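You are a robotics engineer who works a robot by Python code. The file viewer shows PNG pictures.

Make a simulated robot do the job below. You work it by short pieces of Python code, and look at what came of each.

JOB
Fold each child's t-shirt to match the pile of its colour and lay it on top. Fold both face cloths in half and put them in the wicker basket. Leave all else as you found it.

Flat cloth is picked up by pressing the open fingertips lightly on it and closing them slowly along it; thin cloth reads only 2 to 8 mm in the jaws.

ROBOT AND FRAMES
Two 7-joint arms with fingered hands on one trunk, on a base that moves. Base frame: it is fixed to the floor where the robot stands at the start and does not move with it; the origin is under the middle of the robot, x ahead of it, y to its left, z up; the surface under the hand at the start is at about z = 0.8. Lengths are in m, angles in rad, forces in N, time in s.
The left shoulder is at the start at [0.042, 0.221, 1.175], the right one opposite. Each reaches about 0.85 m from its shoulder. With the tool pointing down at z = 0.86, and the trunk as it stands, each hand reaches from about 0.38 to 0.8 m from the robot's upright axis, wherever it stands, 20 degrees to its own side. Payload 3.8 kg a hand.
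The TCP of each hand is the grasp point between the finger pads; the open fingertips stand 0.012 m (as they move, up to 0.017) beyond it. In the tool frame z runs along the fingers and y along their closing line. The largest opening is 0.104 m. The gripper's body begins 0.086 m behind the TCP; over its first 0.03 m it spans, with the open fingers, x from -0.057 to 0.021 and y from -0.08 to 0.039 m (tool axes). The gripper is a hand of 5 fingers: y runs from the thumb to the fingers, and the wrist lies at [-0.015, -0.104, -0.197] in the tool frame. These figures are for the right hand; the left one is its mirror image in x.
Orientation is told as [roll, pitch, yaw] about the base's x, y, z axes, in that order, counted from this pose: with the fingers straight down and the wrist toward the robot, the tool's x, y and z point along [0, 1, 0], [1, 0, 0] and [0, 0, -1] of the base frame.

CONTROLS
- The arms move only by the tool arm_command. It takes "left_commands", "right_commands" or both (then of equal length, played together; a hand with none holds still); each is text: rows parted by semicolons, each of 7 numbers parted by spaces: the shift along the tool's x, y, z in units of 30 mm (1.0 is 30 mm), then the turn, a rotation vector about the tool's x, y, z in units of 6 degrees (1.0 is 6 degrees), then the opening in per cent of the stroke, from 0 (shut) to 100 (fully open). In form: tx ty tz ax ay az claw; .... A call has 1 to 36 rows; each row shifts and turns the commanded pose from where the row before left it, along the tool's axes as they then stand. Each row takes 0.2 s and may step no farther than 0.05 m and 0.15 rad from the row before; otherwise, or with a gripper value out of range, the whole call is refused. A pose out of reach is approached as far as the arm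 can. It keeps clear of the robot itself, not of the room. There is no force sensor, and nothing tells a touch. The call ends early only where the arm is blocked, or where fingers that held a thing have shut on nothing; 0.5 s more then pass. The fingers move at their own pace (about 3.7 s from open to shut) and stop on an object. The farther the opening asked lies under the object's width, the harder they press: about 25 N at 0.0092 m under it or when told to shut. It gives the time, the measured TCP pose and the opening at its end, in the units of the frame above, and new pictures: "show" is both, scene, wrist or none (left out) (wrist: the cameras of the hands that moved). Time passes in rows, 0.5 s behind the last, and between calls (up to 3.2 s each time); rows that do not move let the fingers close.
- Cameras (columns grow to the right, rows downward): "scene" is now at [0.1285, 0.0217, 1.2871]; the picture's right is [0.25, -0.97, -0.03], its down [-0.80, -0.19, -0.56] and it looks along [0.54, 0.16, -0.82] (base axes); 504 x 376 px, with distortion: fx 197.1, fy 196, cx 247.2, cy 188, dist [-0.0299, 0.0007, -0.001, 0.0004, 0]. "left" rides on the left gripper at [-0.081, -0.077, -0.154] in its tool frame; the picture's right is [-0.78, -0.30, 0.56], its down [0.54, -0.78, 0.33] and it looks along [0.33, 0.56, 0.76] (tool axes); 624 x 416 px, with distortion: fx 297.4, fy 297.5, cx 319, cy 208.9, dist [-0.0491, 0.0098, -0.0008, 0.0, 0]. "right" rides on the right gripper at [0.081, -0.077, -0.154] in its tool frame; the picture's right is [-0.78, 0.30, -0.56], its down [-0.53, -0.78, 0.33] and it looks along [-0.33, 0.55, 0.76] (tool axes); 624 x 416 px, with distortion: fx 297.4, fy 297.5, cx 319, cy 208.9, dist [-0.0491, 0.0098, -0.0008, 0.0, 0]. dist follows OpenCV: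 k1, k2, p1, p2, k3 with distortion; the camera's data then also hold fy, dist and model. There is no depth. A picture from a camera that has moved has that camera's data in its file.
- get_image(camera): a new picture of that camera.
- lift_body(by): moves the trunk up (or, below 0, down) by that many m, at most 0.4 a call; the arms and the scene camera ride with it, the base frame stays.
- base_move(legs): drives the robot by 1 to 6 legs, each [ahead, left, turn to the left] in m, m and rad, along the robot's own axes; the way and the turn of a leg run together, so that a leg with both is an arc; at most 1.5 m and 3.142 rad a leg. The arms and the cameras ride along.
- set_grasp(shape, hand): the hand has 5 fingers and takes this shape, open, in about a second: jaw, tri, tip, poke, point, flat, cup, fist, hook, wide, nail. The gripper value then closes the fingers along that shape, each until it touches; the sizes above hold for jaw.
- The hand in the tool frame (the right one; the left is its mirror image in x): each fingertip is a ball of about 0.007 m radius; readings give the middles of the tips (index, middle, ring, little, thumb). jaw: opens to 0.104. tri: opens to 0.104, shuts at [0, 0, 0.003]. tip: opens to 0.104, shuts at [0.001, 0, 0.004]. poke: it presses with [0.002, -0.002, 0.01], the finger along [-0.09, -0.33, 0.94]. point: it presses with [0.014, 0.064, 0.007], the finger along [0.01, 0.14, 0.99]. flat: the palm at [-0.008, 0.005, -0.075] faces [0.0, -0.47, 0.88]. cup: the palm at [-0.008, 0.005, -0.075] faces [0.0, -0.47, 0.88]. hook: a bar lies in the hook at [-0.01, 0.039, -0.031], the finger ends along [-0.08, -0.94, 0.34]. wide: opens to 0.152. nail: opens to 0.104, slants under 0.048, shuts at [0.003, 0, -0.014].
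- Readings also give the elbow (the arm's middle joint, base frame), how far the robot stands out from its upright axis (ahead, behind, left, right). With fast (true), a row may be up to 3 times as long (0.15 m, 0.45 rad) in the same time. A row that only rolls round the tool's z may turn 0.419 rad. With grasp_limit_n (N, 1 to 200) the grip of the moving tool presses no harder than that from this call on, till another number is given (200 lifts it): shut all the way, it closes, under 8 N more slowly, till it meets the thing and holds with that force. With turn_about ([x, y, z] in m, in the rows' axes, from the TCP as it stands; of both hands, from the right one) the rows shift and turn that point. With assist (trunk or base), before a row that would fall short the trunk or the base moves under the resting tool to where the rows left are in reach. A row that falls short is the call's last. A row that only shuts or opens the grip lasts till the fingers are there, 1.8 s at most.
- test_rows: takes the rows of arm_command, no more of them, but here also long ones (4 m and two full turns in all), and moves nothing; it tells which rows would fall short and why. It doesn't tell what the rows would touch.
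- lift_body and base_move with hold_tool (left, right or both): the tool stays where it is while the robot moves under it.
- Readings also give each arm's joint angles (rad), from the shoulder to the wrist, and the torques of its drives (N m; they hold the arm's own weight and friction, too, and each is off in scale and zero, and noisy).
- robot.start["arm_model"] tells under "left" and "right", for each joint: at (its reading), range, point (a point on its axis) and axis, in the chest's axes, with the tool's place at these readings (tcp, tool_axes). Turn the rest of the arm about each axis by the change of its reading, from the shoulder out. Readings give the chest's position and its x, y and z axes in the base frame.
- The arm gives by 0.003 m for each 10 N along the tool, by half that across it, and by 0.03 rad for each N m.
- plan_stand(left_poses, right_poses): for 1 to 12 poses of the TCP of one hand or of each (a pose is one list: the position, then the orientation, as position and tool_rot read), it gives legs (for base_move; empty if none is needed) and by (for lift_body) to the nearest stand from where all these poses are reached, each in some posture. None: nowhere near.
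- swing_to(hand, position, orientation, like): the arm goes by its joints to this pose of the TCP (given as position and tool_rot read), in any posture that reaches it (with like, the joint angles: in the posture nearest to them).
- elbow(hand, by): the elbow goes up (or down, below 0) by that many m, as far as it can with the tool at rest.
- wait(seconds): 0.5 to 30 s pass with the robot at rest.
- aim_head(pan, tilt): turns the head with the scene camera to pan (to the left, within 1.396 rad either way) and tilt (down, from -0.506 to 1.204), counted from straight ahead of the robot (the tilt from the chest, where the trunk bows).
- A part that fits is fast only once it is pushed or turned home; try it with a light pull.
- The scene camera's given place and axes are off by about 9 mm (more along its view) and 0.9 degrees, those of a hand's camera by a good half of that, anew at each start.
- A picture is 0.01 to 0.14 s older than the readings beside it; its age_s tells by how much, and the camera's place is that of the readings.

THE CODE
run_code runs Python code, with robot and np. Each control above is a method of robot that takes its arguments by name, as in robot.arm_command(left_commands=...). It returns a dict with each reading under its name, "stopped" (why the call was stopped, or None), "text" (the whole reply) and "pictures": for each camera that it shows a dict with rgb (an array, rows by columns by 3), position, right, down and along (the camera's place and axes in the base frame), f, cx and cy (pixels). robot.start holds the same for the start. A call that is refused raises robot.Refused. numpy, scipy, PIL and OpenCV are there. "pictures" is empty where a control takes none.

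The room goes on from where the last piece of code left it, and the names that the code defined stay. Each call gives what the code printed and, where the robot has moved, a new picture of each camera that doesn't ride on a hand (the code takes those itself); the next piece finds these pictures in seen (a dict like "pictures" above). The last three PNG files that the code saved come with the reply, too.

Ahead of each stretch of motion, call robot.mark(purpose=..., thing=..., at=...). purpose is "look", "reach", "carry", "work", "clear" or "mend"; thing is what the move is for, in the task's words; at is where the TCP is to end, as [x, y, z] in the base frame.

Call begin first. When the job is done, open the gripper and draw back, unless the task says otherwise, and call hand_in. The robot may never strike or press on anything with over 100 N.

Request:
begin()

```text
The code runs in /workdir/runs/start0.
time: 0.0
left_position: [0.3965, 0.2436, 0.9585]
left_tool_rot: [-0.005, -0.005, 0.0]
left_finger_gap: 0.1036
left_shape: jaw
left_fingertips: [[-0.0062, 0.058, 0.003], [0.0113, 0.0592, 0.004], [0.0279, 0.0596, 0.0001], [0.0432, 0.057, -0.0193], [0.0001, -0.0584, 0.0026]]
left_joint angles: [0.15, 0.618, 0.059, 2.505, 0.55, -1.782, 0.468]
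left_joint torques: [8.35, 6.03, 3.23, 2.87, -0.21, 0.96, -0.02]
left_elbow: [0.081, 0.3919, 0.939]
right_position: [0.5369, -0.1315, 0.9847]
right_tool_rot: [-0.009, -0.004, -0.003]
right_finger_gap: 0.1036
right_shape: jaw
right_fingertips: [[0.0064, 0.0577, 0.0039], [-0.0106, 0.0587, 0.0044], [-0.0285, 0.0583, -0.0001], [-0.043, 0.0565, -0.0194], [-0.0002, -0.0587, 0.0026]]
right_joint angles: [0.92, 0.545, -0.651, 1.955, 0.527, -1.723, 0.747]
right_joint torques: [14.66, 0.91, 6.59, 3.02, -0.46, 0.44, -0.01]
right_elbow: [0.245, -0.3571, 1.013]
trunk travel left (down, up): [-0.251, 0.205]
robot x, y, heading: [0.0016, -0.0012, -0.003]
stands out: [0.61, 0.32, 0.47, 0.43]
chest position: [0.0025, 0.0, 1.1793]
chest axes: [[0.9937, 0.0, -0.1117], [0.0, 1.0, 0.0], [0.1117, 0.0, 0.9937]]
head pan, tilt: [0.255, 0.862]
at 0 s; pictures: scene
```

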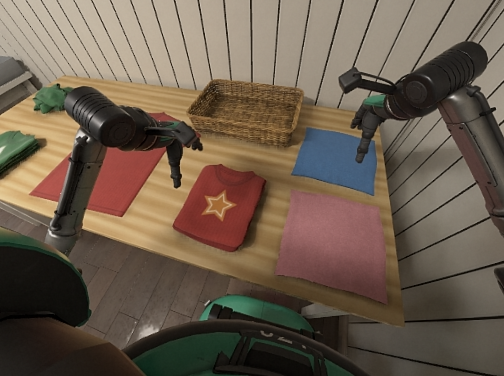

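```python
import json, cv2
from PIL import Image
print(robot.start.keys())
print(robot.start['text'])
print(json.dumps(robot.start['arm_model'],default=lambda o:np.array(o).tolist())[:5000])
r=robot.get_image(camera='scene')
p=r['pictures']['scene']
print({k:v for k,v in p.items() if k!='rgb'})
Image.fromarray(p['rgb']).resize((1512,1128),Image.LANCZOS).save('s0.png')
for c in ['left','right']:
    r=robot.get_image(camera=c)
    p=r['pictures'][c]
    print({k:v for k,v in p.items() if k!='rgb'})
    Image.fromarray(p['rgb']).resize((1248,832),Image.LANCZOS).save(c+'0.png')
```

```text
dict_keys(['stopped', 'text', 'time', 'left_position', 'left_tool_rot', 'left_finger_gap', 'left_shape', 'left_fingertips', 'left_joint angles', 'left_joint torques', 'left_elbow', 'right_position', 'right_tool_rot', 'right_finger_gap', 'right_shape', 'right_fingertips', 'right_joint angles', 'right_joint torques', 'right_elbow', 'trunk travel left (down, up)', 'robot x, y, heading', 'stands out', 'chest position', 'chest axes', 'head pan, tilt', 'pictures', 'arm_model'])
time: 0.0
left_position: [0.3965, 0.2436, 0.9585]
left_tool_rot: [-0.005, -0.005, 0.0]
left_finger_gap: 0.1036
left_shape: jaw
left_fingertips: [[-0.0062, 0.058, 0.003], [0.0113, 0.0592, 0.004], [0.0279, 0.0596, 0.0001], [0.0432, 0.057, -0.0193], [0.0001, -0.0584, 0.0026]]
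left_joint angles: [0.15, 0.618, 0.059, 2.505, 0.55, -1.782, 0.468]
left_joint torques: [8.35, 6.03, 3.23, 2.87, -0.21, 0.96, -0.02]
left_elbow: [0.081, 0.3919, 0.939]
right_position: [0.5369, -0.1315, 0.9847]
right_tool_rot: [-0.009, -0.004, -0.003]
right_finger_gap: 0.1036
right_shape: jaw
right_fingertips: [[0.0064, 0.0577, 0.0039], [-0.0106, 0.0587, 0.0044], [-0.0285, 0.0583, -0.0001], [-0.043, 0.0565, -0.0194], [-0.0002, -0.0587, 0.0026]]
right_joint angles: [0.92, 0.545, -0.651, 1.955, 0.527, -1.723, 0.747]
right_joint torques: [14.66, 0.91, 6.59, 3.02, -0.46, 0.44, -0.01]
right_elbow: [0.245, -0.3571, 1.013]
trunk travel left (down, up): [-0.251, 0.205]
robot x, y, heading: [0.0016, -0.0012, -0.003]
stands out: [0.61, 0.32, 0.47, 0.43]
chest position: [0.0025, 0.0, 1.1793]
chest axes: [[0.9937, 0.0, -0.1117], [0.0, 1.0, 0.0], [0.1117, 0.0, 0.9937]]
head pan, tilt: [0.255, 0.862]
{"left": {"at": [0.1501, 0.61715, 0.05882, 2.50472, 0.5496, -1.78216, 0.46722], "range": [[-1.15192, 2.96706], [-0.40143, 2.56563], [-2.56563, 2.56563], [0.03491, 2.51327], [-2.86234, 2.86234], [-2.00713, 2.00713], [-3.00197, 3.00197]], "point": [[0.0397, 0.152, 0.0002], [0.0397, 0.2211, 0.0002], [0.0504, 0.2718, -0.0704], [0.1044, 0.3915, -0.2298], [0.1809, 0.357, -0.1602], [0.2892, 0.2595, 0.0087], [0.3272, 0.2593, -0.0311]], "axis": [[0.0, -1.0, 0.0], [0.9887, 0.0, 0.1498], [-0.1222, -0.5787, 0.8064], [0.1447, -0.8141, -0.5623], [-0.4857, 0.4367, -0.7572], [-0.327, -0.8941, -0.306], [-0.6908, 0.0052, 0.7231]], "slides": [false, false, false, false, false, false, false], "tcp": [0.4159, 0.2433, -0.1749], "tool_axes": [[0.0014, 1.0, -0.0058], [0.9932, -0.0007, 0.1165], [0.1165, -0.0059, -0.9932]]}, "right": {"at": [0.91944, 0.54524, -0.65083, 1.95477, 0.52726, -1.72264, 0.7477], "range":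 [[-1.15192, 2.96706], [-0.40143, 2.56563], [-2.56563, 2.56563], [0.03491, 2.51327], [-2.86234, 2.86234], [-2.00713, 2.00713], [-3.00197, 3.00197]], "point": [[0.0397, -0.1521, 0.0002], [0.0397, -0.2211, 0.0002], [0.0993, -0.2666, -0.0452], [0.26, -0.3573, -0.138], [0.3312, -0.295, -0.0839], [0.4259, -0.1445, 0.0508], [0.4638, -0.145, 0.011]], "axis": [[0.0, -1.0, 0.0], [-0.6061, 0.0, -0.7954], [0.68, -0.5187, -0.5182], [0.0391, -0.6802, 0.732], [0.4242, 0.6746, 0.6042], [0.489, -0.7322, 0.4742], [0.6893, -0.0089, -0.7244]], "slides": [false, false, false, false, false, false, false], "tcp": [0.5523, -0.1315, -0.1333], "tool_axes": [[0.005, 1.0, -0.0075], [0.9934, -0.0041, 0.1145], [0.1145, -0.008, -0.9934]]}}
{'position': array([0.1285, 0.0217, 1.2871]), 'right': array([ 0.2497, -0.9679, -0.028 ]), 'down': array([-0.8029, -0.1907, -0.5648]), 'along': array([ 0.5413,  0.1635, -0.8248]), 'f': 197.1, 'cx': 247.2, 'cy': 188.0, 'fy': 196.0, 'dist': array([-0.0299,  0.0007, -0.001 ,  0.0004,  0.    ]), 'model': 'radial', 'age_s': 0.022}
{'position': array([0.3185, 0.1617, 1.1129]), 'right': array([-0.2941, -0.7794, -0.5531]), 'down': array([-0.7753,  0.5329, -0.3389]), 'along': array([ 0.559 ,  0.3291, -0.7611]), 'f': 297.4, 'cx': 319.0, 'cy': 208.9, 'fy': 297.5, 'dist': array([-0.0491,  0.0098, -0.0008,  0.    ,  0.    ]), 'model': 'radial', 'age_s': 0.044}
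{'position': array([ 0.4608, -0.0489,  1.138 ]), 'right': array([ 0.2921, -0.7726,  0.5636]), 'down': array([-0.7782, -0.5346, -0.3296]), 'along': array([ 0.556 , -0.3423, -0.7574]), 'f': 297.4, 'cx': 319.0, 'cy': 208.9, 'fy': 297.5, 'dist': array([-0.0491,  0.0098, -0.0008,  0.    ,  0.    ]), 'model': 'radial', 'age_s': 0.039}
at 0 s; pictures: s0.png, left0.png, right0.png
```

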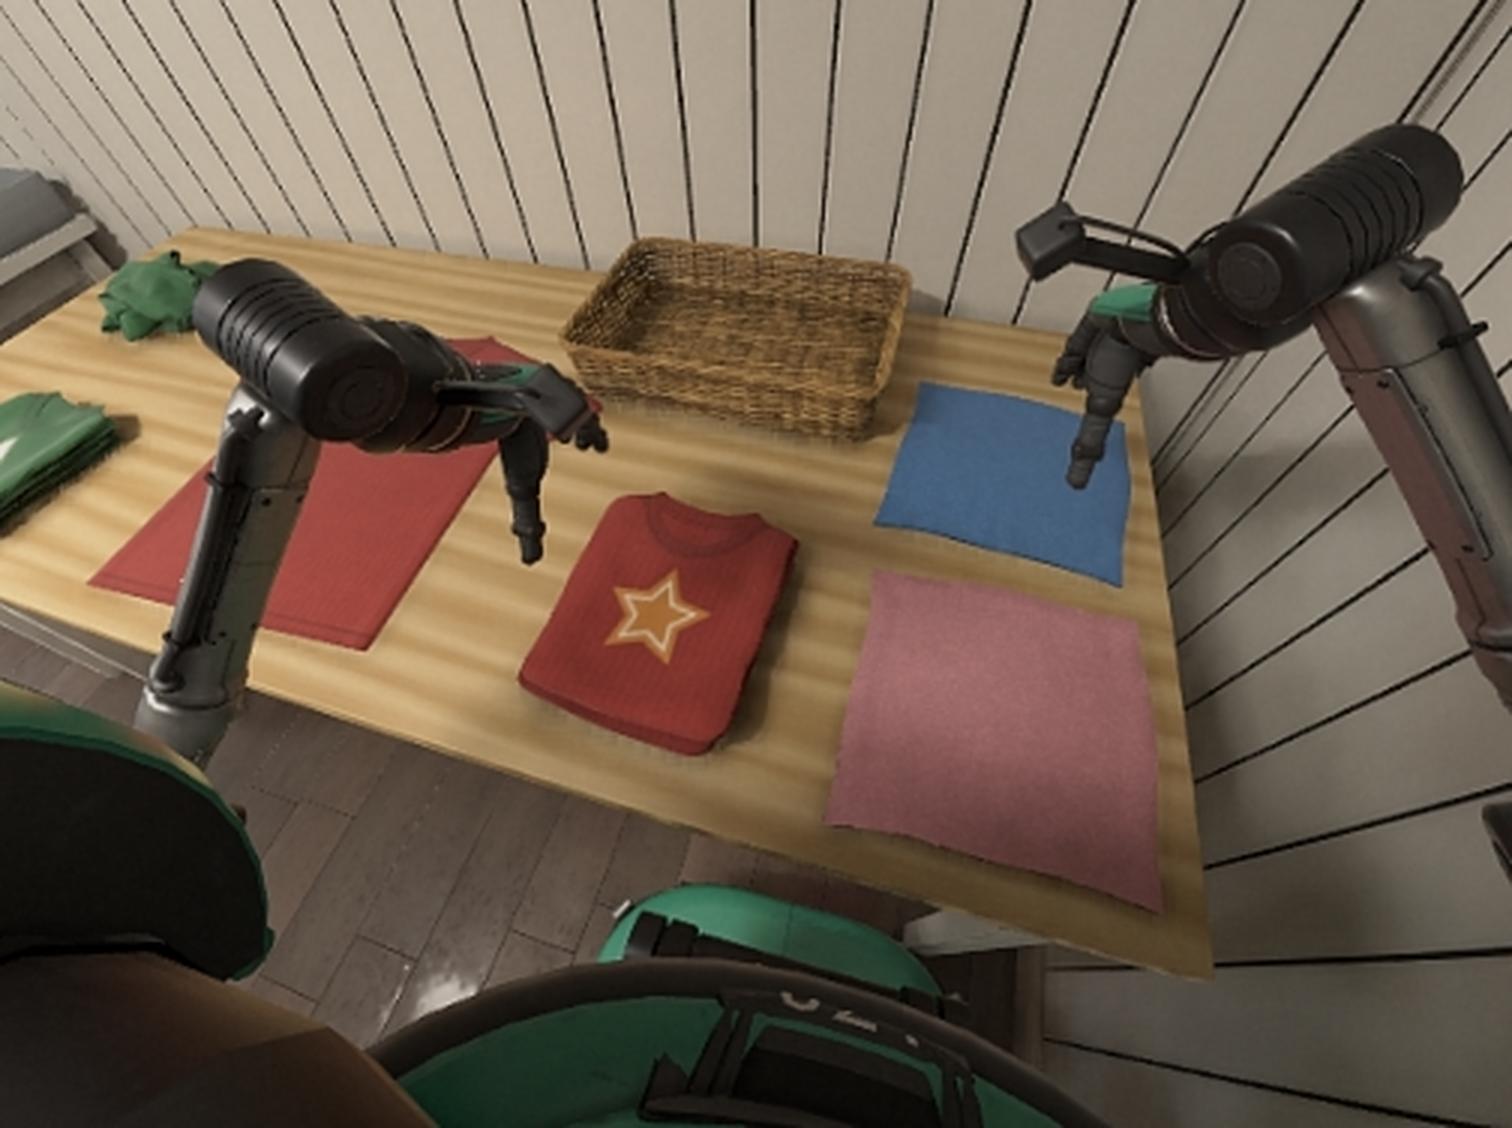

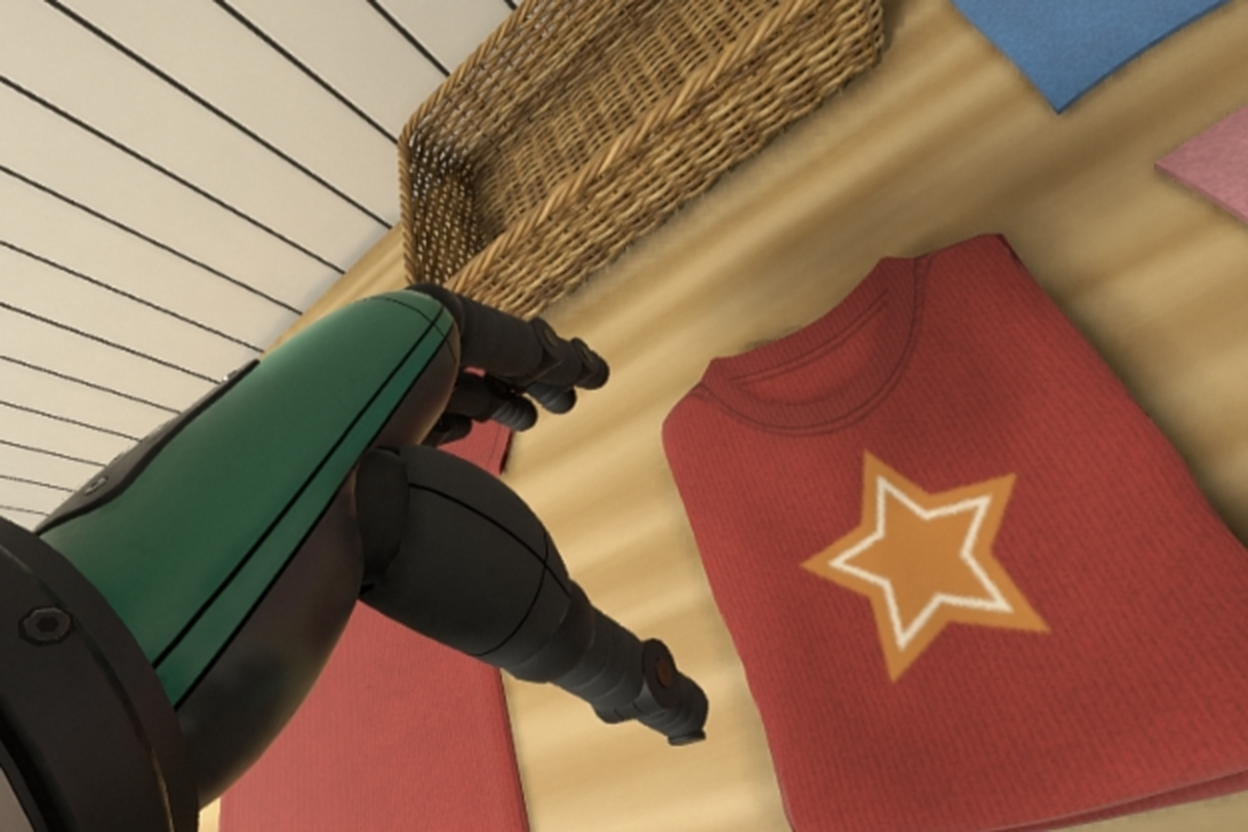

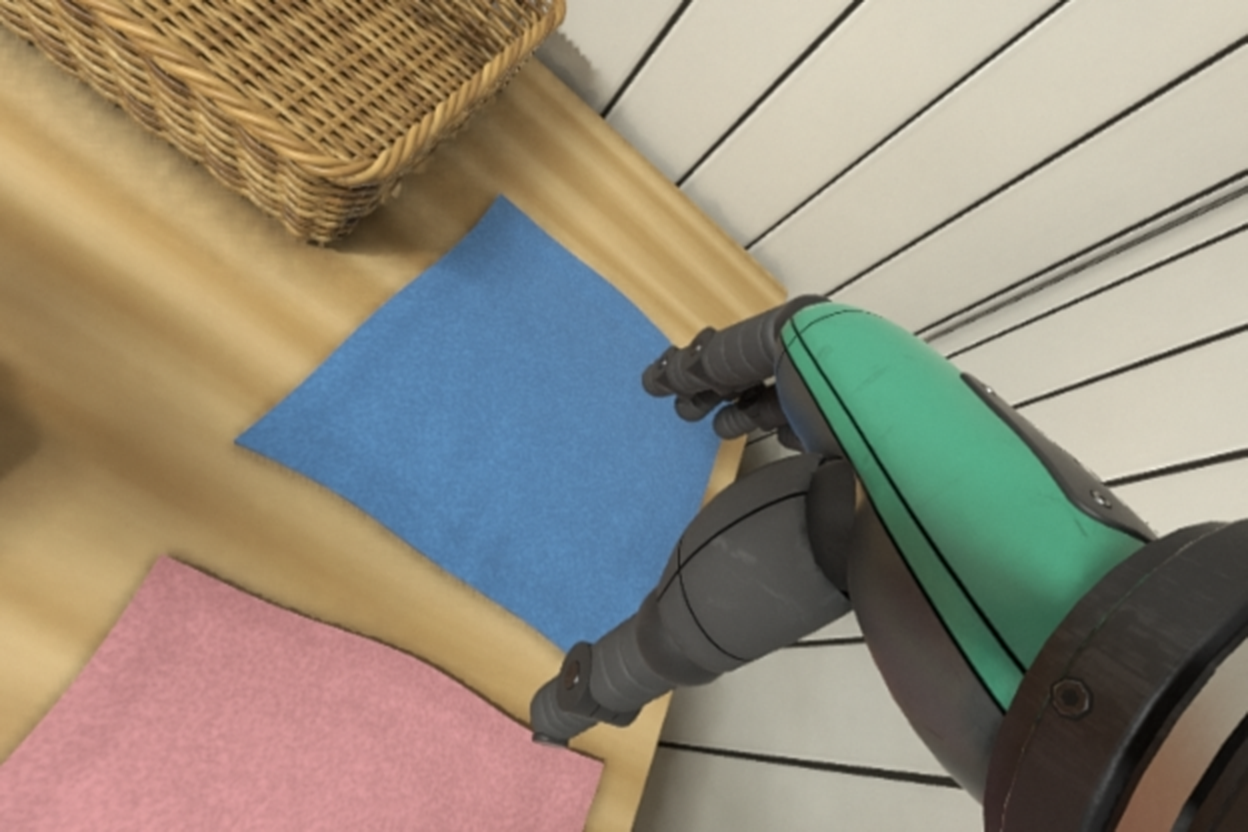

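```python
from scipy.spatial.transform import Rotation as Rot
from PIL import ImageDraw
def K(p): return np.array([[p['f'],0,p['cx']],[0,p.get('fy',p['f']),p['cy']],[0,0,1.]])
def RM(p):
    M=np.array([p['right'],p['down'],p['along']],float)
    u,s,vt=np.linalg.svd(M); return u@vt
def proj(p,P):
    P=np.atleast_2d(np.array(P,float)); c=(P-np.array(p['position']))@RM(p).T
    z=c[:,2]; x=c[:,0]/z; y=c[:,1]/z
    k1,k2,p1,p2,k3=p['dist']; r2=x*x+y*y
    d=1+k1*r2+k2*r2*r2+k3*r2**3
    xd=x*d+2*p1*x*y+p2*(r2+2*x*x); yd=y*d+p1*(r2+2*y*y)+2*p2*x*y
    uv=np.stack([p['f']*xd+p['cx'],p.get('fy',p['f'])*yd+p['cy']],1)
    uv[(z<0.01)|(r2>5)]=-1e4
    return uv
def ray(p,uv):
    n=cv2.undistortPointsIter(np.array(uv,float).reshape(-1,1,2),K(p),np.array(p['dist'],float),None,None,(3,50,1e-9)).reshape(-1,2)
    d=np.c_[n,np.ones(len(n))]@RM(p); return d/np.linalg.norm(d,axis=1)[:,None]
def onz(p,uv,z):
    d=ray(p,uv); o=np.array(p['position']); return o+d*((z-o[2])/d[:,2])[:,None]
def tri(obs):
    A=np.zeros((3,3));b=np.zeros(3)
    for p,uv in obs:
        d=ray(p,uv)[0];M=np.eye(3)-np.outer(d,d);A+=M;b+=M@np.array(p['position'])
    X=np.linalg.solve(A,b)
    return X,[float(np.linalg.norm(proj(p,X)[0]-uv)) for p,uv in obs]
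def top(p,x0,x1,y0,y1,z=0.8,res=0.001,name=None,grid=0.05,pts=()):
    xs=np.arange(x1,x0,-res); ys=np.arange(y1,y0,-res)
    Y,X=np.meshgrid(ys,xs)
    uv=proj(p,np.c_[X.ravel(),Y.ravel(),np.full(X.size,z)]).astype(np.float32)
    im=cv2.remap(np.ascontiguousarray(p['rgb']),uv[:,0].reshape(X.shape),uv[:,1].reshape(X.shape),cv2.INTER_CUBIC)
    if name:
        I=Image.fromarray(im).convert('RGBA');O=Image.new('RGBA',I.size,(0,0,0,0));D=ImageDraw.Draw(O)
        if grid:
            for x in np.arange(np.ceil(x0/grid)*grid,x1,grid):
                v=(x1-x)/res;D.line([(0,v),(I.size[0],v)],fill=(255,255,255,70));D.text((2,v-11),'%.2f'%x,fill=(255,255,0,255))
            for y in np.arange(np.ceil(y0/grid)*grid,y1,grid):
                u=(y1-y)/res;D.line([(u,0),(u,I.size[1])],fill=(255,255,255,70));D.text((u+2,2),'%.2f'%y,fill=(255,255,0,255))
        for q in pts:
            u=(y1-q[1])/res;v=(x1-q[0])/res;D.ellipse([u-3,v-3,u+3,v+3],outline=(0,255,255,255))
        Image.alpha_composite(I,O).convert('RGB').save(name)
    return im
def big(p,name,s=3,box=None):
    I=Image.fromarray(p['rgb'])
    if box: I=I.crop(box)
    I.resize((int(I.size[0]*s),int(I.size[1]*s)),Image.LANCZOS).save(name)
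def pic(c): return robot.get_image(camera=c)['pictures'][c]
S0=pic('scene');L0=pic('left');R0=pic('right')
robot.mark(purpose='look',thing='t-shirts and piles',at=[0.3965,0.2436,0.9585])
r=robot.aim_head(pan=0.95,tilt=0.7)
S1=r['pictures']['scene']
big(S1,'s1.png')
top(S0,0.1,1.1,-0.5,1.4,name='t0.png',res=0.00125,grid=0.1)
top(S1,0.1,1.1,-0.3,1.6,name='t1.png',res=0.00125,grid=0.1)
print(tri([(S0,(875/3-.33,523/3-.33)),(L0,(1060/2-.25,112/2-.25)),(R0,(236/2-.25,441/2-.25))]))
print(tri([(S0,(874/3-.33,571/3-.33)),(L0,(1155/2-.25,165/2-.25)),(R0,(166/2-.25,556/2-.25))]))
print(tri([(S0,(921/3-.33,382/3-.33)),(R0,(500/2-.25,195/2-.25))]))
```

```text
(array([ 0.55306027, -0.00244725,  0.79311762]), [3.7383233078582534, 8.388027476148125, 5.5370461278009095])
(array([ 0.49317763, -0.00964419,  0.78923609]), [3.8638320682881298, 10.079555859421124, 5.633300965460399])
(array([ 0.86930064, -0.03254405,  0.73206427]), [1.6248814316417, 4.214272646686605])
at 1 s; pictures: scene, s1.png, t0.png, t1.png
```

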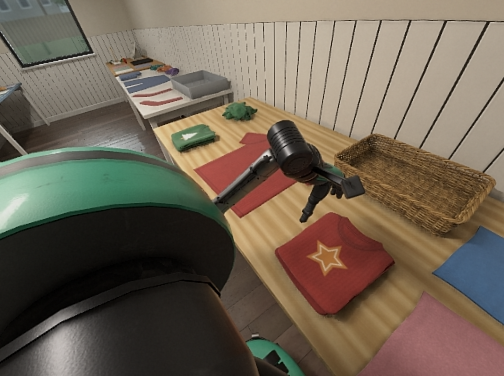

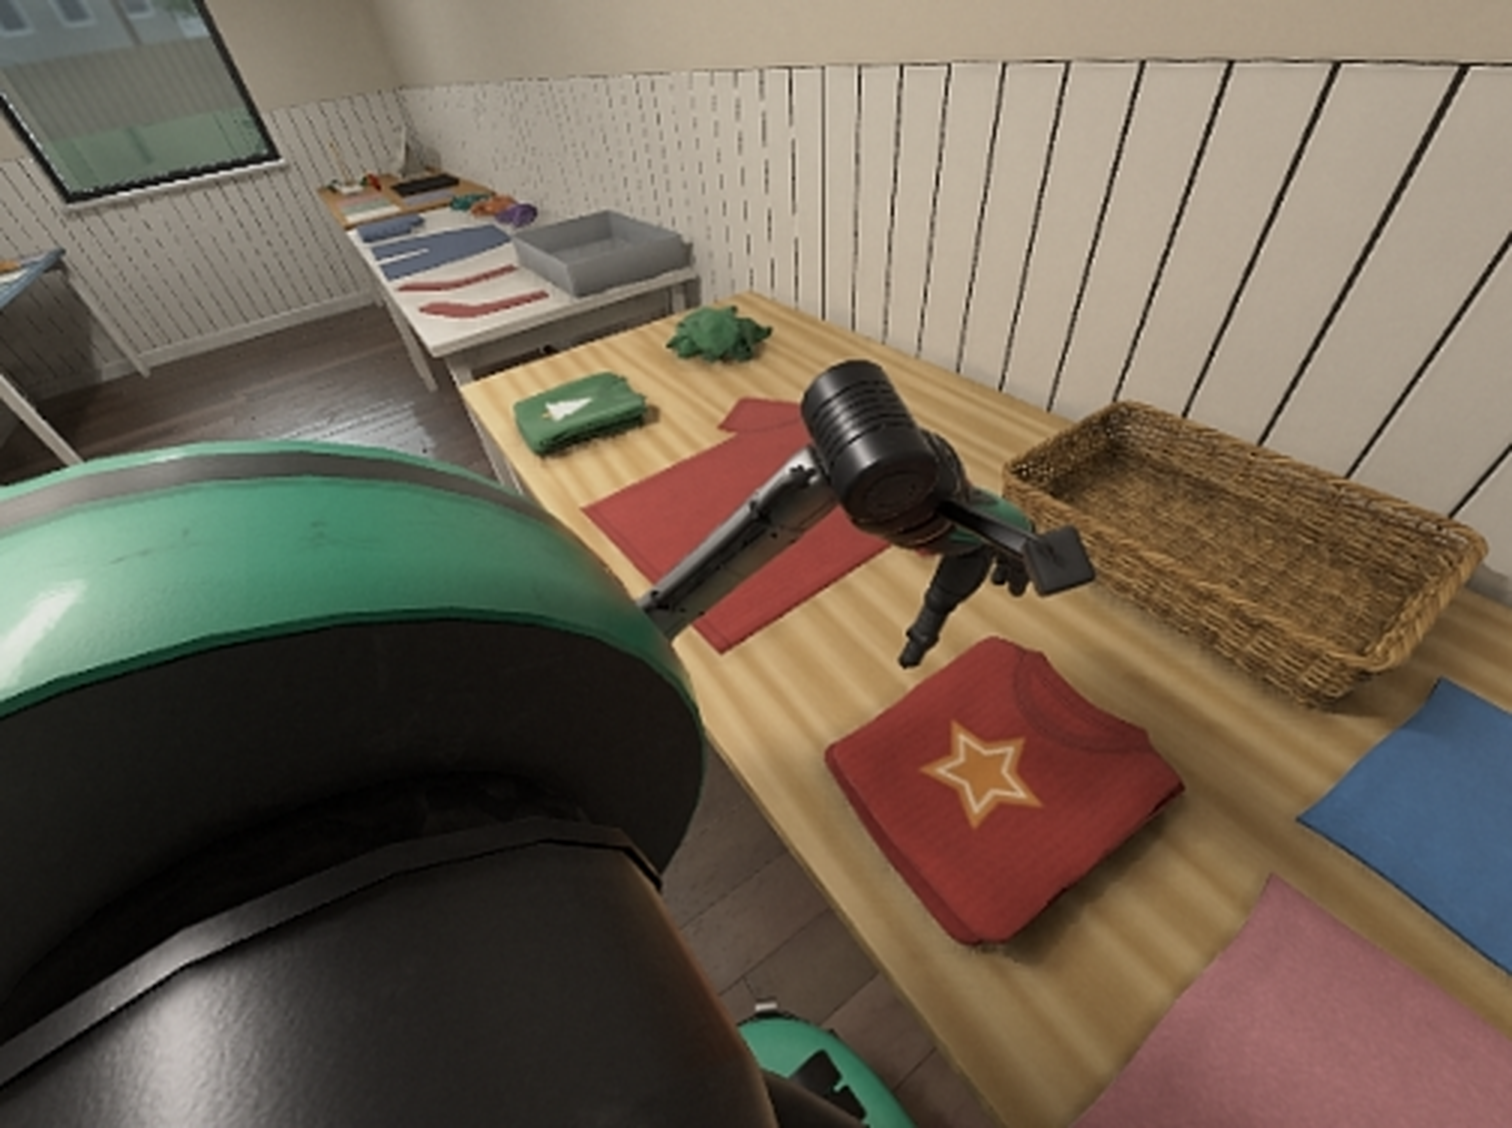

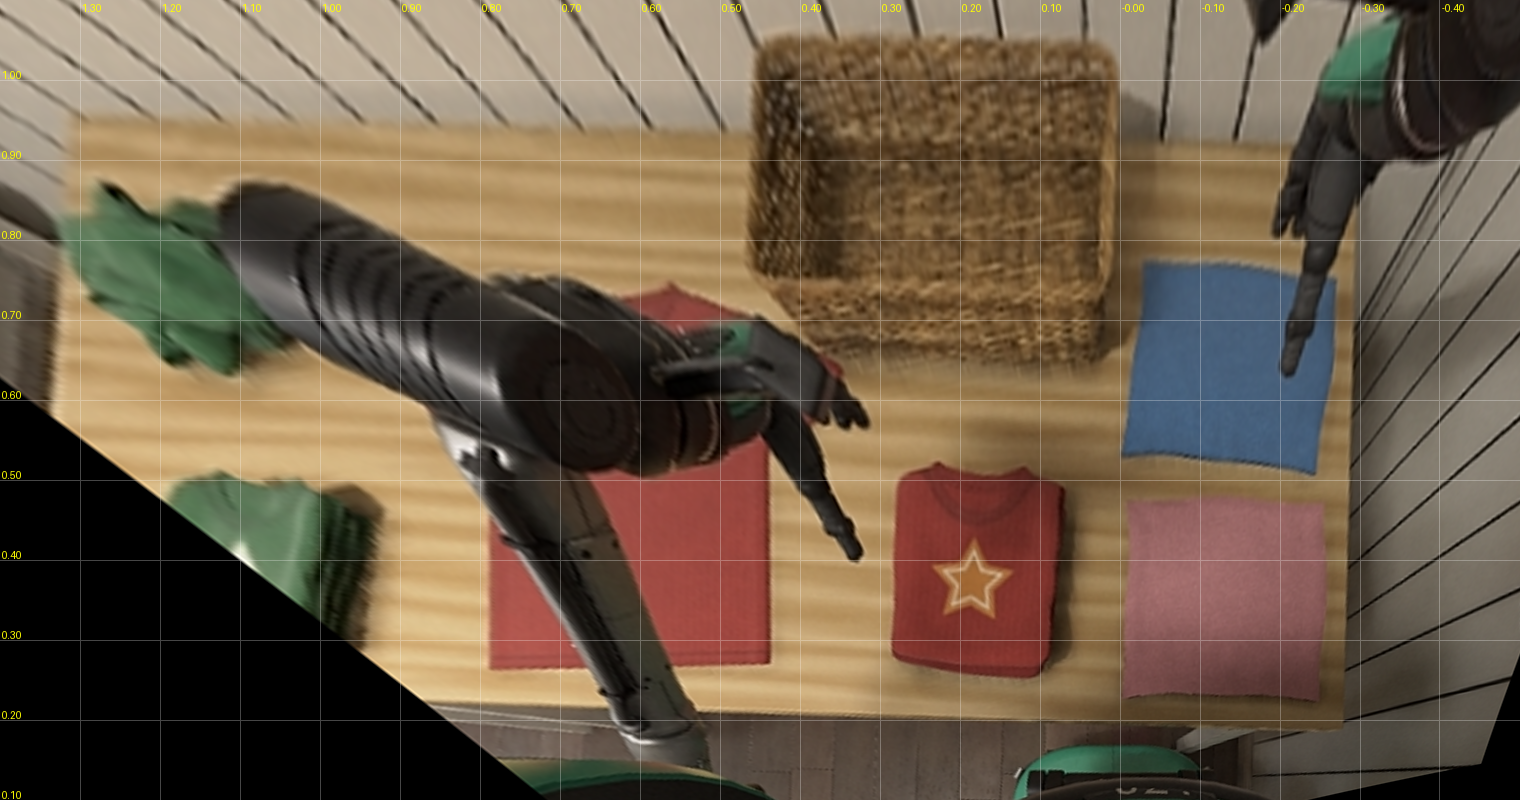

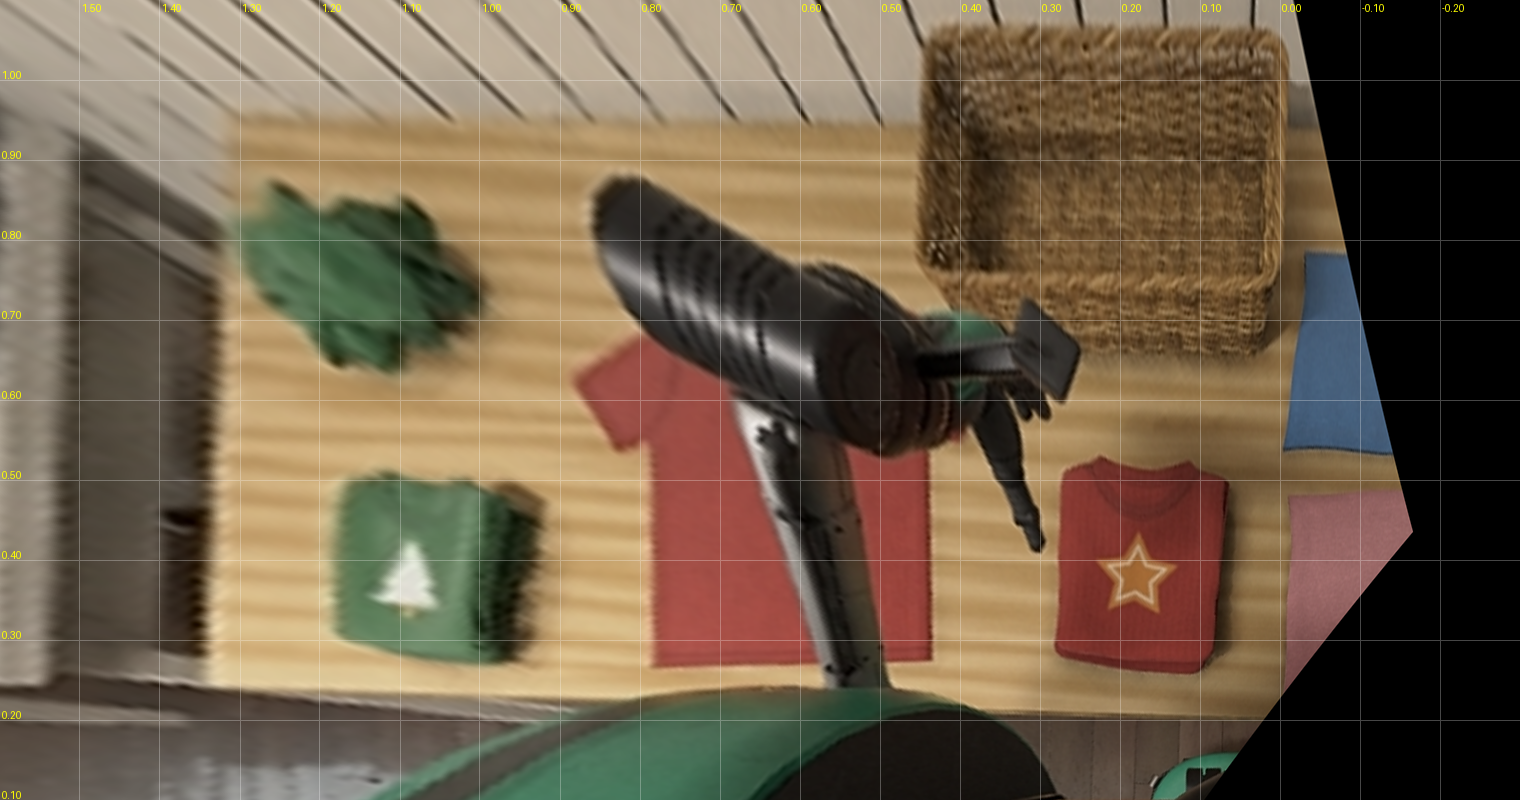

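```python
AM=robot.start['arm_model']
R_REF=np.array([[0,1,0],[1,0,0],[0,0,-1.]]).T
def rpy2R(rpy): return Rot.from_euler('xyz',rpy).as_matrix()@R_REF
def R2rpy(R): return Rot.from_matrix(R@R_REF.T).as_euler('xyz')
def rodr(a,t):
    Kx=np.array([[0,-a[2],a[1]],[a[2],0,-a[0]],[-a[1],a[0],0]]);return np.eye(3)+np.sin(t)*Kx+(1-np.cos(t))*Kx@Kx
MOD={}
for h in ['left','right']:
    m=AM[h];ax=np.array(m['axis']);ax/=np.linalg.norm(ax,axis=1)[:,None]
    u,s,vt=np.linalg.svd(np.array(m['tool_axes']).T)
    MOD[h]=dict(at=np.array(m['at']),rng=np.array(m['range']),pt=np.array(m['point']),ax=ax,tcp=np.array(m['tcp']),R=u@vt)
def fk(h,q):
    m=MOD[h];R=np.eye(3);t=np.zeros(3);P=[];A=[]
    for i in range(7):
        P.append(R@m['pt'][i]+t);A.append(R@m['ax'][i])
        Ri=rodr(m['ax'][i],q[i]-m['at'][i]);t=t+R@(m['pt'][i]-Ri@m['pt'][i]);R=R@Ri
    return R@m['tcp']+t,R@m['R'],np.array(P),np.array(A)
def chest(st): return np.array(st['chest position']),np.array(st['chest axes']).T
def ik(h,p,R,ch,q0,it=80,margin=0.03):
    c,C=ch;p=C.T@(np.array(p)-c);R=C.T@R;q=np.array(q0,float);rng=MOD[h]['rng']
    for k in range(it):
        t,Rt,P,A=fk(h,q)
        e=np.r_[p-t,0.3*Rot.from_matrix(R@Rt.T).as_rotvec()]
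        if np.linalg.norm(e)<3e-4:break
        J=np.r_[np.cross(A,t-P).T,0.3*A.T]
        free=np.ones(7,bool)
        for _ in range(3):
            Jf=J*free;dq=Jf.T@np.linalg.solve(Jf@Jf.T+2e-4*np.eye(6),e)
            bad=((q<=rng[:,0]+margin+1e-9)&(dq<0))|((q>=rng[:,1]-margin-1e-9)&(dq>0))
            if not bad.any():break
            free&=~bad
        n=np.abs(dq).max()
        if n>0.3:dq*=0.3/n
        q=np.clip(q+dq,rng[:,0]+margin,rng[:,1]-margin)
    return q,np.linalg.norm(e),P@C.T+c
st=r
ch=chest(st)
for h in ['left','right']:
    t,R,P,A=fk(h,st[h+'_joint angles']);print(ch[1]@t+ch[0],st[h+'_position'],R2rpy(ch[1]@R))
q0=np.array(st['left_joint angles'])
for yaw in [45,0,-45,-90,-135]:
    print('left yaw',yaw,' y cols',np.round(np.arange(0.5,-0.31,-0.1),1))
    for x in np.arange(0.85,0.19,-0.05):
        s=''
        for y in np.arange(0.5,-0.31,-0.1):
            q,e,P=ik('left',[x,y,0.812],rpy2R([0,0,np.radians(yaw)]),ch,q0)
            s+=(' %.2f'%P[3][2] if e<1e-3 else '  -  ')
        print('%.2f'%x,s)
```

```text
[0.39612737 0.24337714 0.9591848 ] [0.3964, 0.2436, 0.9586] [-0.00579854 -0.00512361 -0.00039124]
[ 0.53635399 -0.13142278  0.98547406] [0.5369, -0.1315, 0.9847] [-0.00865311 -0.00346818 -0.00339801]
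left yaw 45  y cols [ 0.5  0.4  0.3  0.2  0.1  0.  -0.1 -0.2 -0.3]
0.85   -    -    -    -    -    -    -    -    -  
0.80   -    -    -    -    -    -    -    -    -  
0.75   -    -    -    -    -    -    -    -    -  
0.70   -   1.04 1.02 1.03  -    -    -    -    -  
0.65  1.01 0.98 0.97 0.98 1.00 1.06  -    -    -  
0.60  0.97 0.95 0.94 0.94 0.96 0.99  -    -    -  
0.55  0.95 0.93 0.92 0.92 0.93 0.96 1.02  -    -  
0.50  0.94 0.92 0.91 0.91 0.91 0.93 0.97  -    -  
0.45  0.93 0.92 0.91 0.90 0.90 0.91 0.94  -    -  
0.40  0.93 0.92 0.91 0.90 0.89 0.89 0.92  -    -  
0.35  0.93 0.93 0.92 0.90 0.88 0.89 0.91  -    -  
0.30  0.94 0.95  -    -   0.89 0.89 0.91  -    -  
0.25  0.95  -    -    -   0.90 0.89 0.91  -    -  
0.20  0.97  -    -    -   0.91 0.90  -    -    -  
left yaw 0  y cols [ 0.5  0.4  0.3  0.2  0.1  0.  -0.1 -0.2 -0.3]
0.85   -    -    -    -    -    -    -    -    -  
0.80   -    -    -    -    -    -    -    -    -  
0.75   -    -    -    -    -    -    -    -    -  
0.70   -   1.04 1.01 1.00 1.01 1.05  -    -    -  
0.65  1.04 0.99 0.97 0.96 0.97 0.99 1.05  -    -  
0.60  0.99 0.97 0.95 0.94 0.94 0.96 0.99  -    -  
0.55  0.98 0.95 0.94 0.93 0.93 0.93 0.96 1.04  -  
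0.50  0.97 0.95 0.93 0.92 0.91 0.92 0.94 0.98  -  
0.45  0.96 0.95 0.93 0.92 0.91 0.91 0.92 0.96  -  
0.40  0.96 0.95 0.94 0.92 0.90 0.90 0.91 0.94  -  
0.35  0.96 0.96 0.95 0.93 0.91 0.89 0.90 0.92  -  
0.30  0.97 0.97  -    -    -   0.89 0.89 0.91  -  
0.25  0.98 0.99  -    -    -   0.89 0.89 0.91  -  
0.20  0.98 1.01  -    -    -   0.90 0.88 0.90  -  
left yaw -45  y cols [ 0.5  0.4  0.3  0.2  0.1  0.  -0.1 -0.2 -0.3]
0.85   -    -    -    -    -    -    -    -    -  
0.80   -    -    -    -    -    -    -    -    -  
0.75   -    -    -    -    -    -    -    -    -  
0.70   -    -    -   1.07 1.07  -    -    -    -  
0.65   -    -   1.02 1.00 1.00 1.01 1.06  -    -  
0.60   -   1.01 0.99 0.97 0.97 0.97 1.00 1.09  -  
0.55  1.03 0.99 0.97 0.96 0.95 0.95 0.97 1.01  -  
0.50  1.01 0.98 0.96 0.95 0.94 0.93 0.94 0.97  -  
0.45  1.00 0.98 0.96 0.95 0.93 0.92 0.93 0.95 1.03
0.40  0.99 0.98 0.97 0.95 0.93 0.91 0.91 0.93 0.98
0.35  0.99 0.98 0.97 0.96 0.93 0.91 0.90 0.92 0.96
0.30  0.99 0.98 0.98 0.97 0.94 0.91 0.89 0.91 0.94
0.25  0.99 0.99 1.00  -    -   0.91 0.89 0.90 0.93
0.20  0.99 1.00  -    -    -    -   0.89 0.89 0.92
left yaw -90  y cols [ 0.5  0.4  0.3  0.2  0.1  0.  -0.1 -0.2 -0.3]
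0.85   -    -    -    -    -    -    -    -    -  
0.80   -    -    -    -    -    -    -    -    -  
0.75   -    -    -    -    -    -    -    -    -  
0.70   -    -    -    -    -    -    -    -    -  
0.65   -    -    -    -    -    -    -    -    -  
0.60   -    -    -   1.04 1.03 1.04  -    -    -  
0.55   -   1.07 1.02 1.00 0.99 0.99 1.02  -    -  
0.50   -   1.02 0.99 0.97 0.97 0.97 0.98 1.02  -  
0.45  1.04 1.01 0.98 0.97 0.95 0.95 0.96 0.99  -  
0.40  1.03 1.00 0.98 0.96 0.95 0.94 0.94 0.96 1.02
0.35  1.03 1.00 0.99 0.97 0.94 0.93 0.92 0.94 0.98
0.30  1.02 1.00 0.99 0.98 0.95 0.92 0.91 0.93 0.96
0.25  1.01 1.00 0.99 0.98 0.95 0.92 0.90 0.91 0.94
0.20  1.01 1.00 1.00  -    -   0.92 0.90 0.90 0.93
left yaw -135  y cols [ 0.5  0.4  0.3  0.2  0.1  0.  -0.1 -0.2 -0.3]
0.85   -    -    -    -    -    -    -    -    -  
0.80   -    -    -    -    -    -    -    -    -  
0.75   -    -    -    -    -    -    -    -    -  
0.70   -    -    -    -    -    -    -    -    -  
0.65   -    -    -    -    -    -    -    -    -  
0.60   -    -    -    -    -    -    -    -    -  
0.55   -    -    -   1.07 1.07  -    -    -    -  
0.50   -   1.08 1.03 1.01 1.01 1.03 1.10  -    -  
0.45  1.09 1.05 1.01 0.99 0.98 0.99 1.02  -    -  
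0.40  1.07 1.03 1.00 0.98 0.97 0.97 0.98 1.03  -  
0.35  1.06 1.02 1.00 0.97 0.96 0.95 0.96 0.99  -  
0.30  1.06 1.02 1.00 0.98 0.95 0.94 0.94 0.97  -  
0.25  1.06 1.02 1.01 0.98 0.95 0.93 0.93 0.95  -  
0.20  1.06 1.03 1.01 0.99 0.95 0.92 0.91 0.93 0.99
at 1 s; pictures: none, as the robot has not moved
```

```python
robot.mark(purpose='reach',thing='red t-shirt',at=[0.36,0.86,0.9585])
r=robot.aim_head(pan=0.0,tilt=0.9)
S2=r['pictures']['scene']; st0=r
r=robot.base_move(legs=[[-0.035,0.615,0.0]])
print(r['text'])
S3=r['pictures']['scene'];L3=pic('left');R3=pic('right');st3=r
big(S3,'a.png');big(L3,'b.png',2);big(R3,'c.png',2)
```

```text
time: 7.6
left_position: [0.3585, 0.874, 0.9584]
left_tool_rot: [-0.007, -0.005, 0.002]
left_finger_gap: 0.1036
left_shape: jaw
left_fingertips: [[-0.0062, 0.058, 0.003], [0.0113, 0.0592, 0.004], [0.0279, 0.0596, 0.0001], [0.0432, 0.057, -0.0193], [0.0001, -0.0584, 0.0026]]
left_joint angles: [0.152, 0.618, 0.058, 2.505, 0.55, -1.782, 0.468]
left_joint torques: [8.21, 6.38, 3.37, 2.96, -0.2, 1.01, -0.06]
left_elbow: [0.043, 1.0209, 0.9391]
right_position: [0.4995, 0.4997, 0.9851]
right_tool_rot: [-0.009, -0.002, -0.001]
right_finger_gap: 0.1036
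right_shape: jaw
right_fingertips: [[0.0064, 0.0577, 0.0039], [-0.0106, 0.0587, 0.0044], [-0.0285, 0.0583, -0.0001], [-0.043, 0.0565, -0.0194], [-0.0002, -0.0587, 0.0026]]
right_joint angles: [0.92, 0.546, -0.651, 1.955, 0.527, -1.723, 0.747]
right_joint torques: [14.71, 0.72, 6.51, 3.12, -0.53, 0.36, 0.01]
right_elbow: [0.2089, 0.272, 1.0131]
trunk travel left (down, up): [-0.251, 0.205]
robot x, y, heading: [-0.0353, 0.6293, 0.004]
stands out: [0.61, 0.32, 0.47, 0.43]
chest position: [-0.0348, 0.6296, 1.1793]
chest axes: [[0.9938, 0.0029, -0.1115], [-0.003, 1.0, -0.0006], [0.1115, 0.0009, 0.9938]]
head pan, tilt: [0.0, 0.901]
at 8 s; pictures: scene, a.png, b.png, c.png
```

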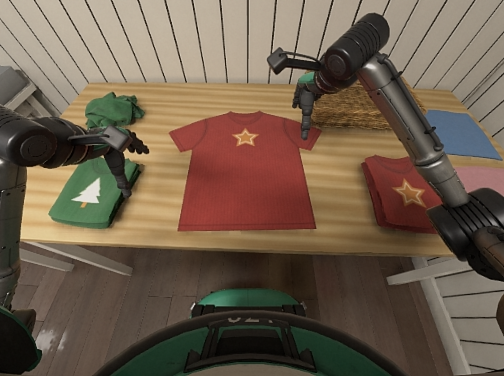

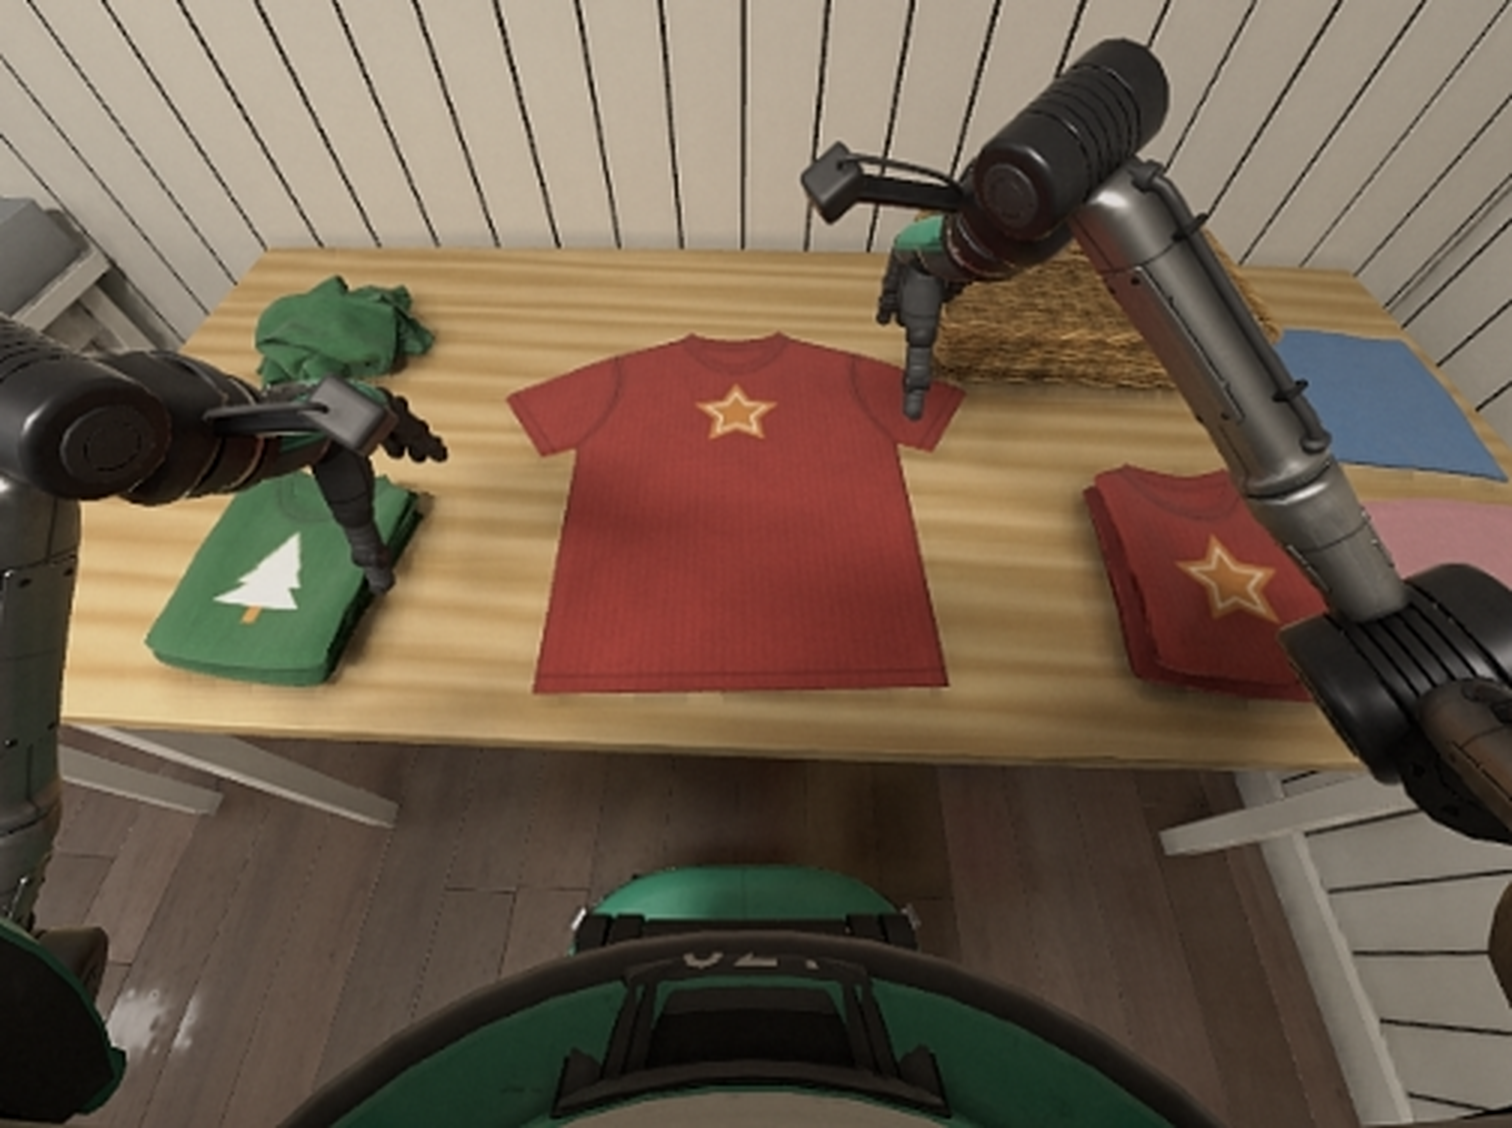

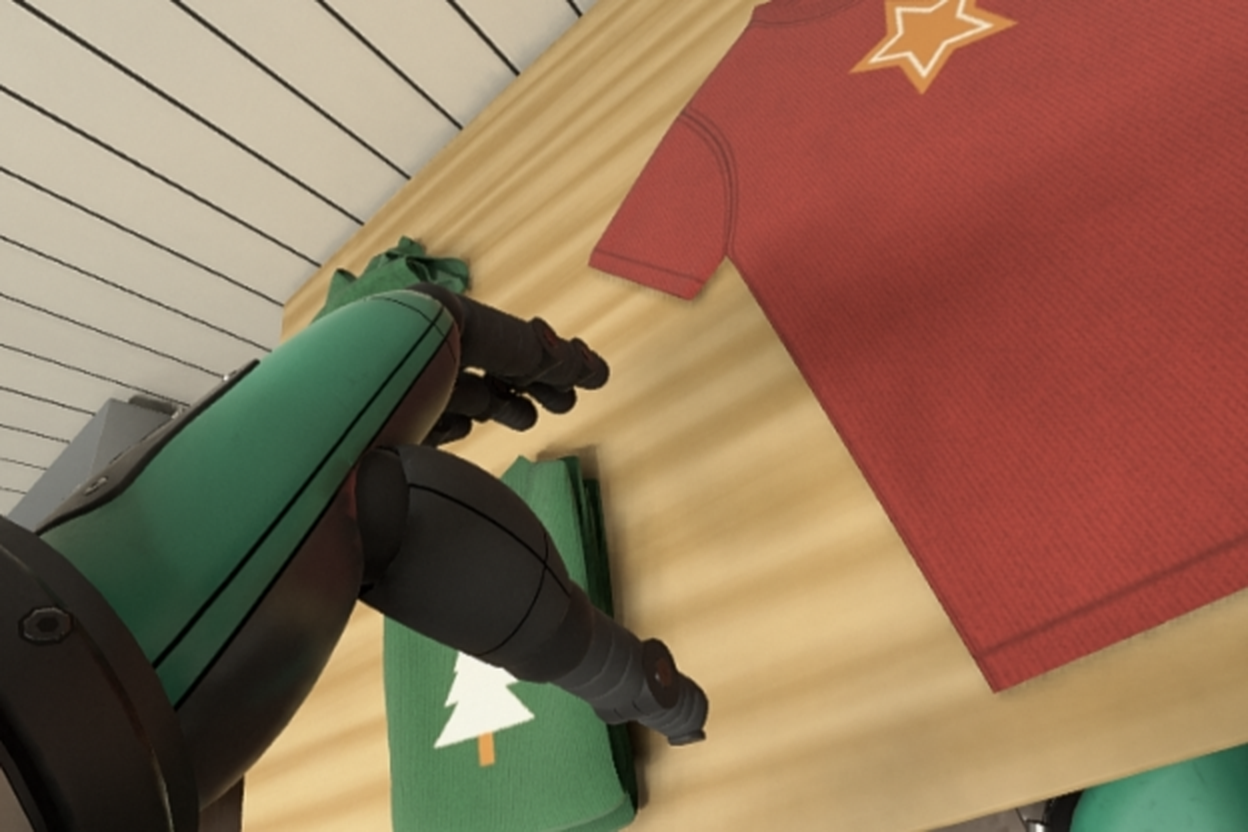

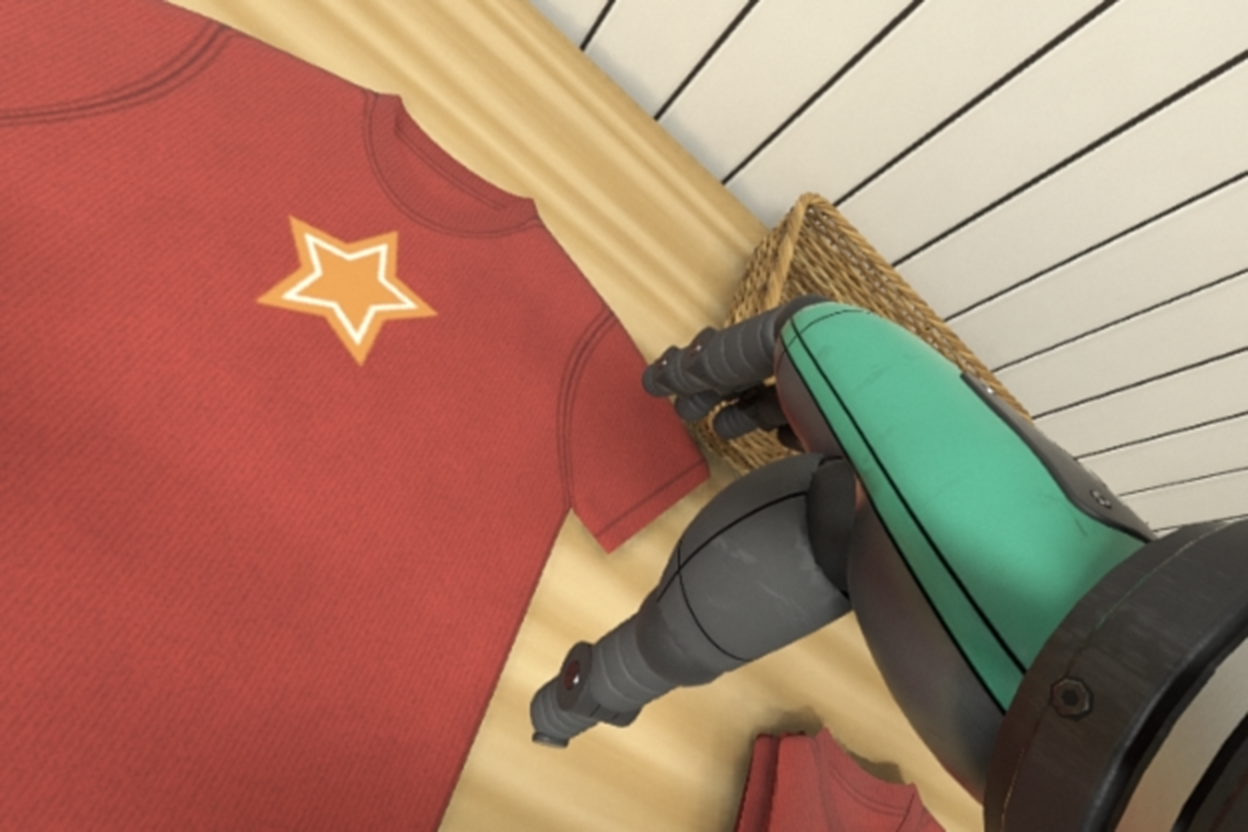

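```python
from scipy.optimize import least_squares
def corr(p,d):
    q=dict(p);M=RM(p);M2=Rot.from_rotvec(d[:3]).as_matrix().T@M
    q['position']=np.array(p['position'])+M.T@d[3:6];q['right'],q['down'],q['along']=M2;return q
def u3(a,b):return ((a+.5)/3-.5,(b+.5)/3-.5)
def u2(a,b):return ((a+.5)/2-.5,(b+.5)/2-.5)
def tips(st,h): return np.array(st[h+'_position'])+np.array(st[h+'_fingertips'])@rpy2R(st[h+'_tool_rot']).T
def marks(p,P,name,s=3,box=None):
    I=Image.fromarray(p['rgb']).resize((p['rgb'].shape[1]*s,p['rgb'].shape[0]*s),Image.LANCZOS);D=ImageDraw.Draw(I)
    for u,v in proj(p,P):
        u=(u+.5)*s-.5;v=(v+.5)*s-.5;D.ellipse([u-3,v-3,u+3,v+3],outline=(0,255,255))
    if box:I=I.crop([b*s for b in box])
    I.save(name)
marks(L3,tips(st3,'left'),'a.png',4,(200,130,400,400));marks(R3,tips(st3,'right'),'b.png',4,(230,130,430,400))
marks(S3,np.r_[tips(st3,'left'),tips(st3,'right')],'c.png',6,(90,70,340,210))
```

```text
at 8 s; pictures: a.png, b.png, c.png
```

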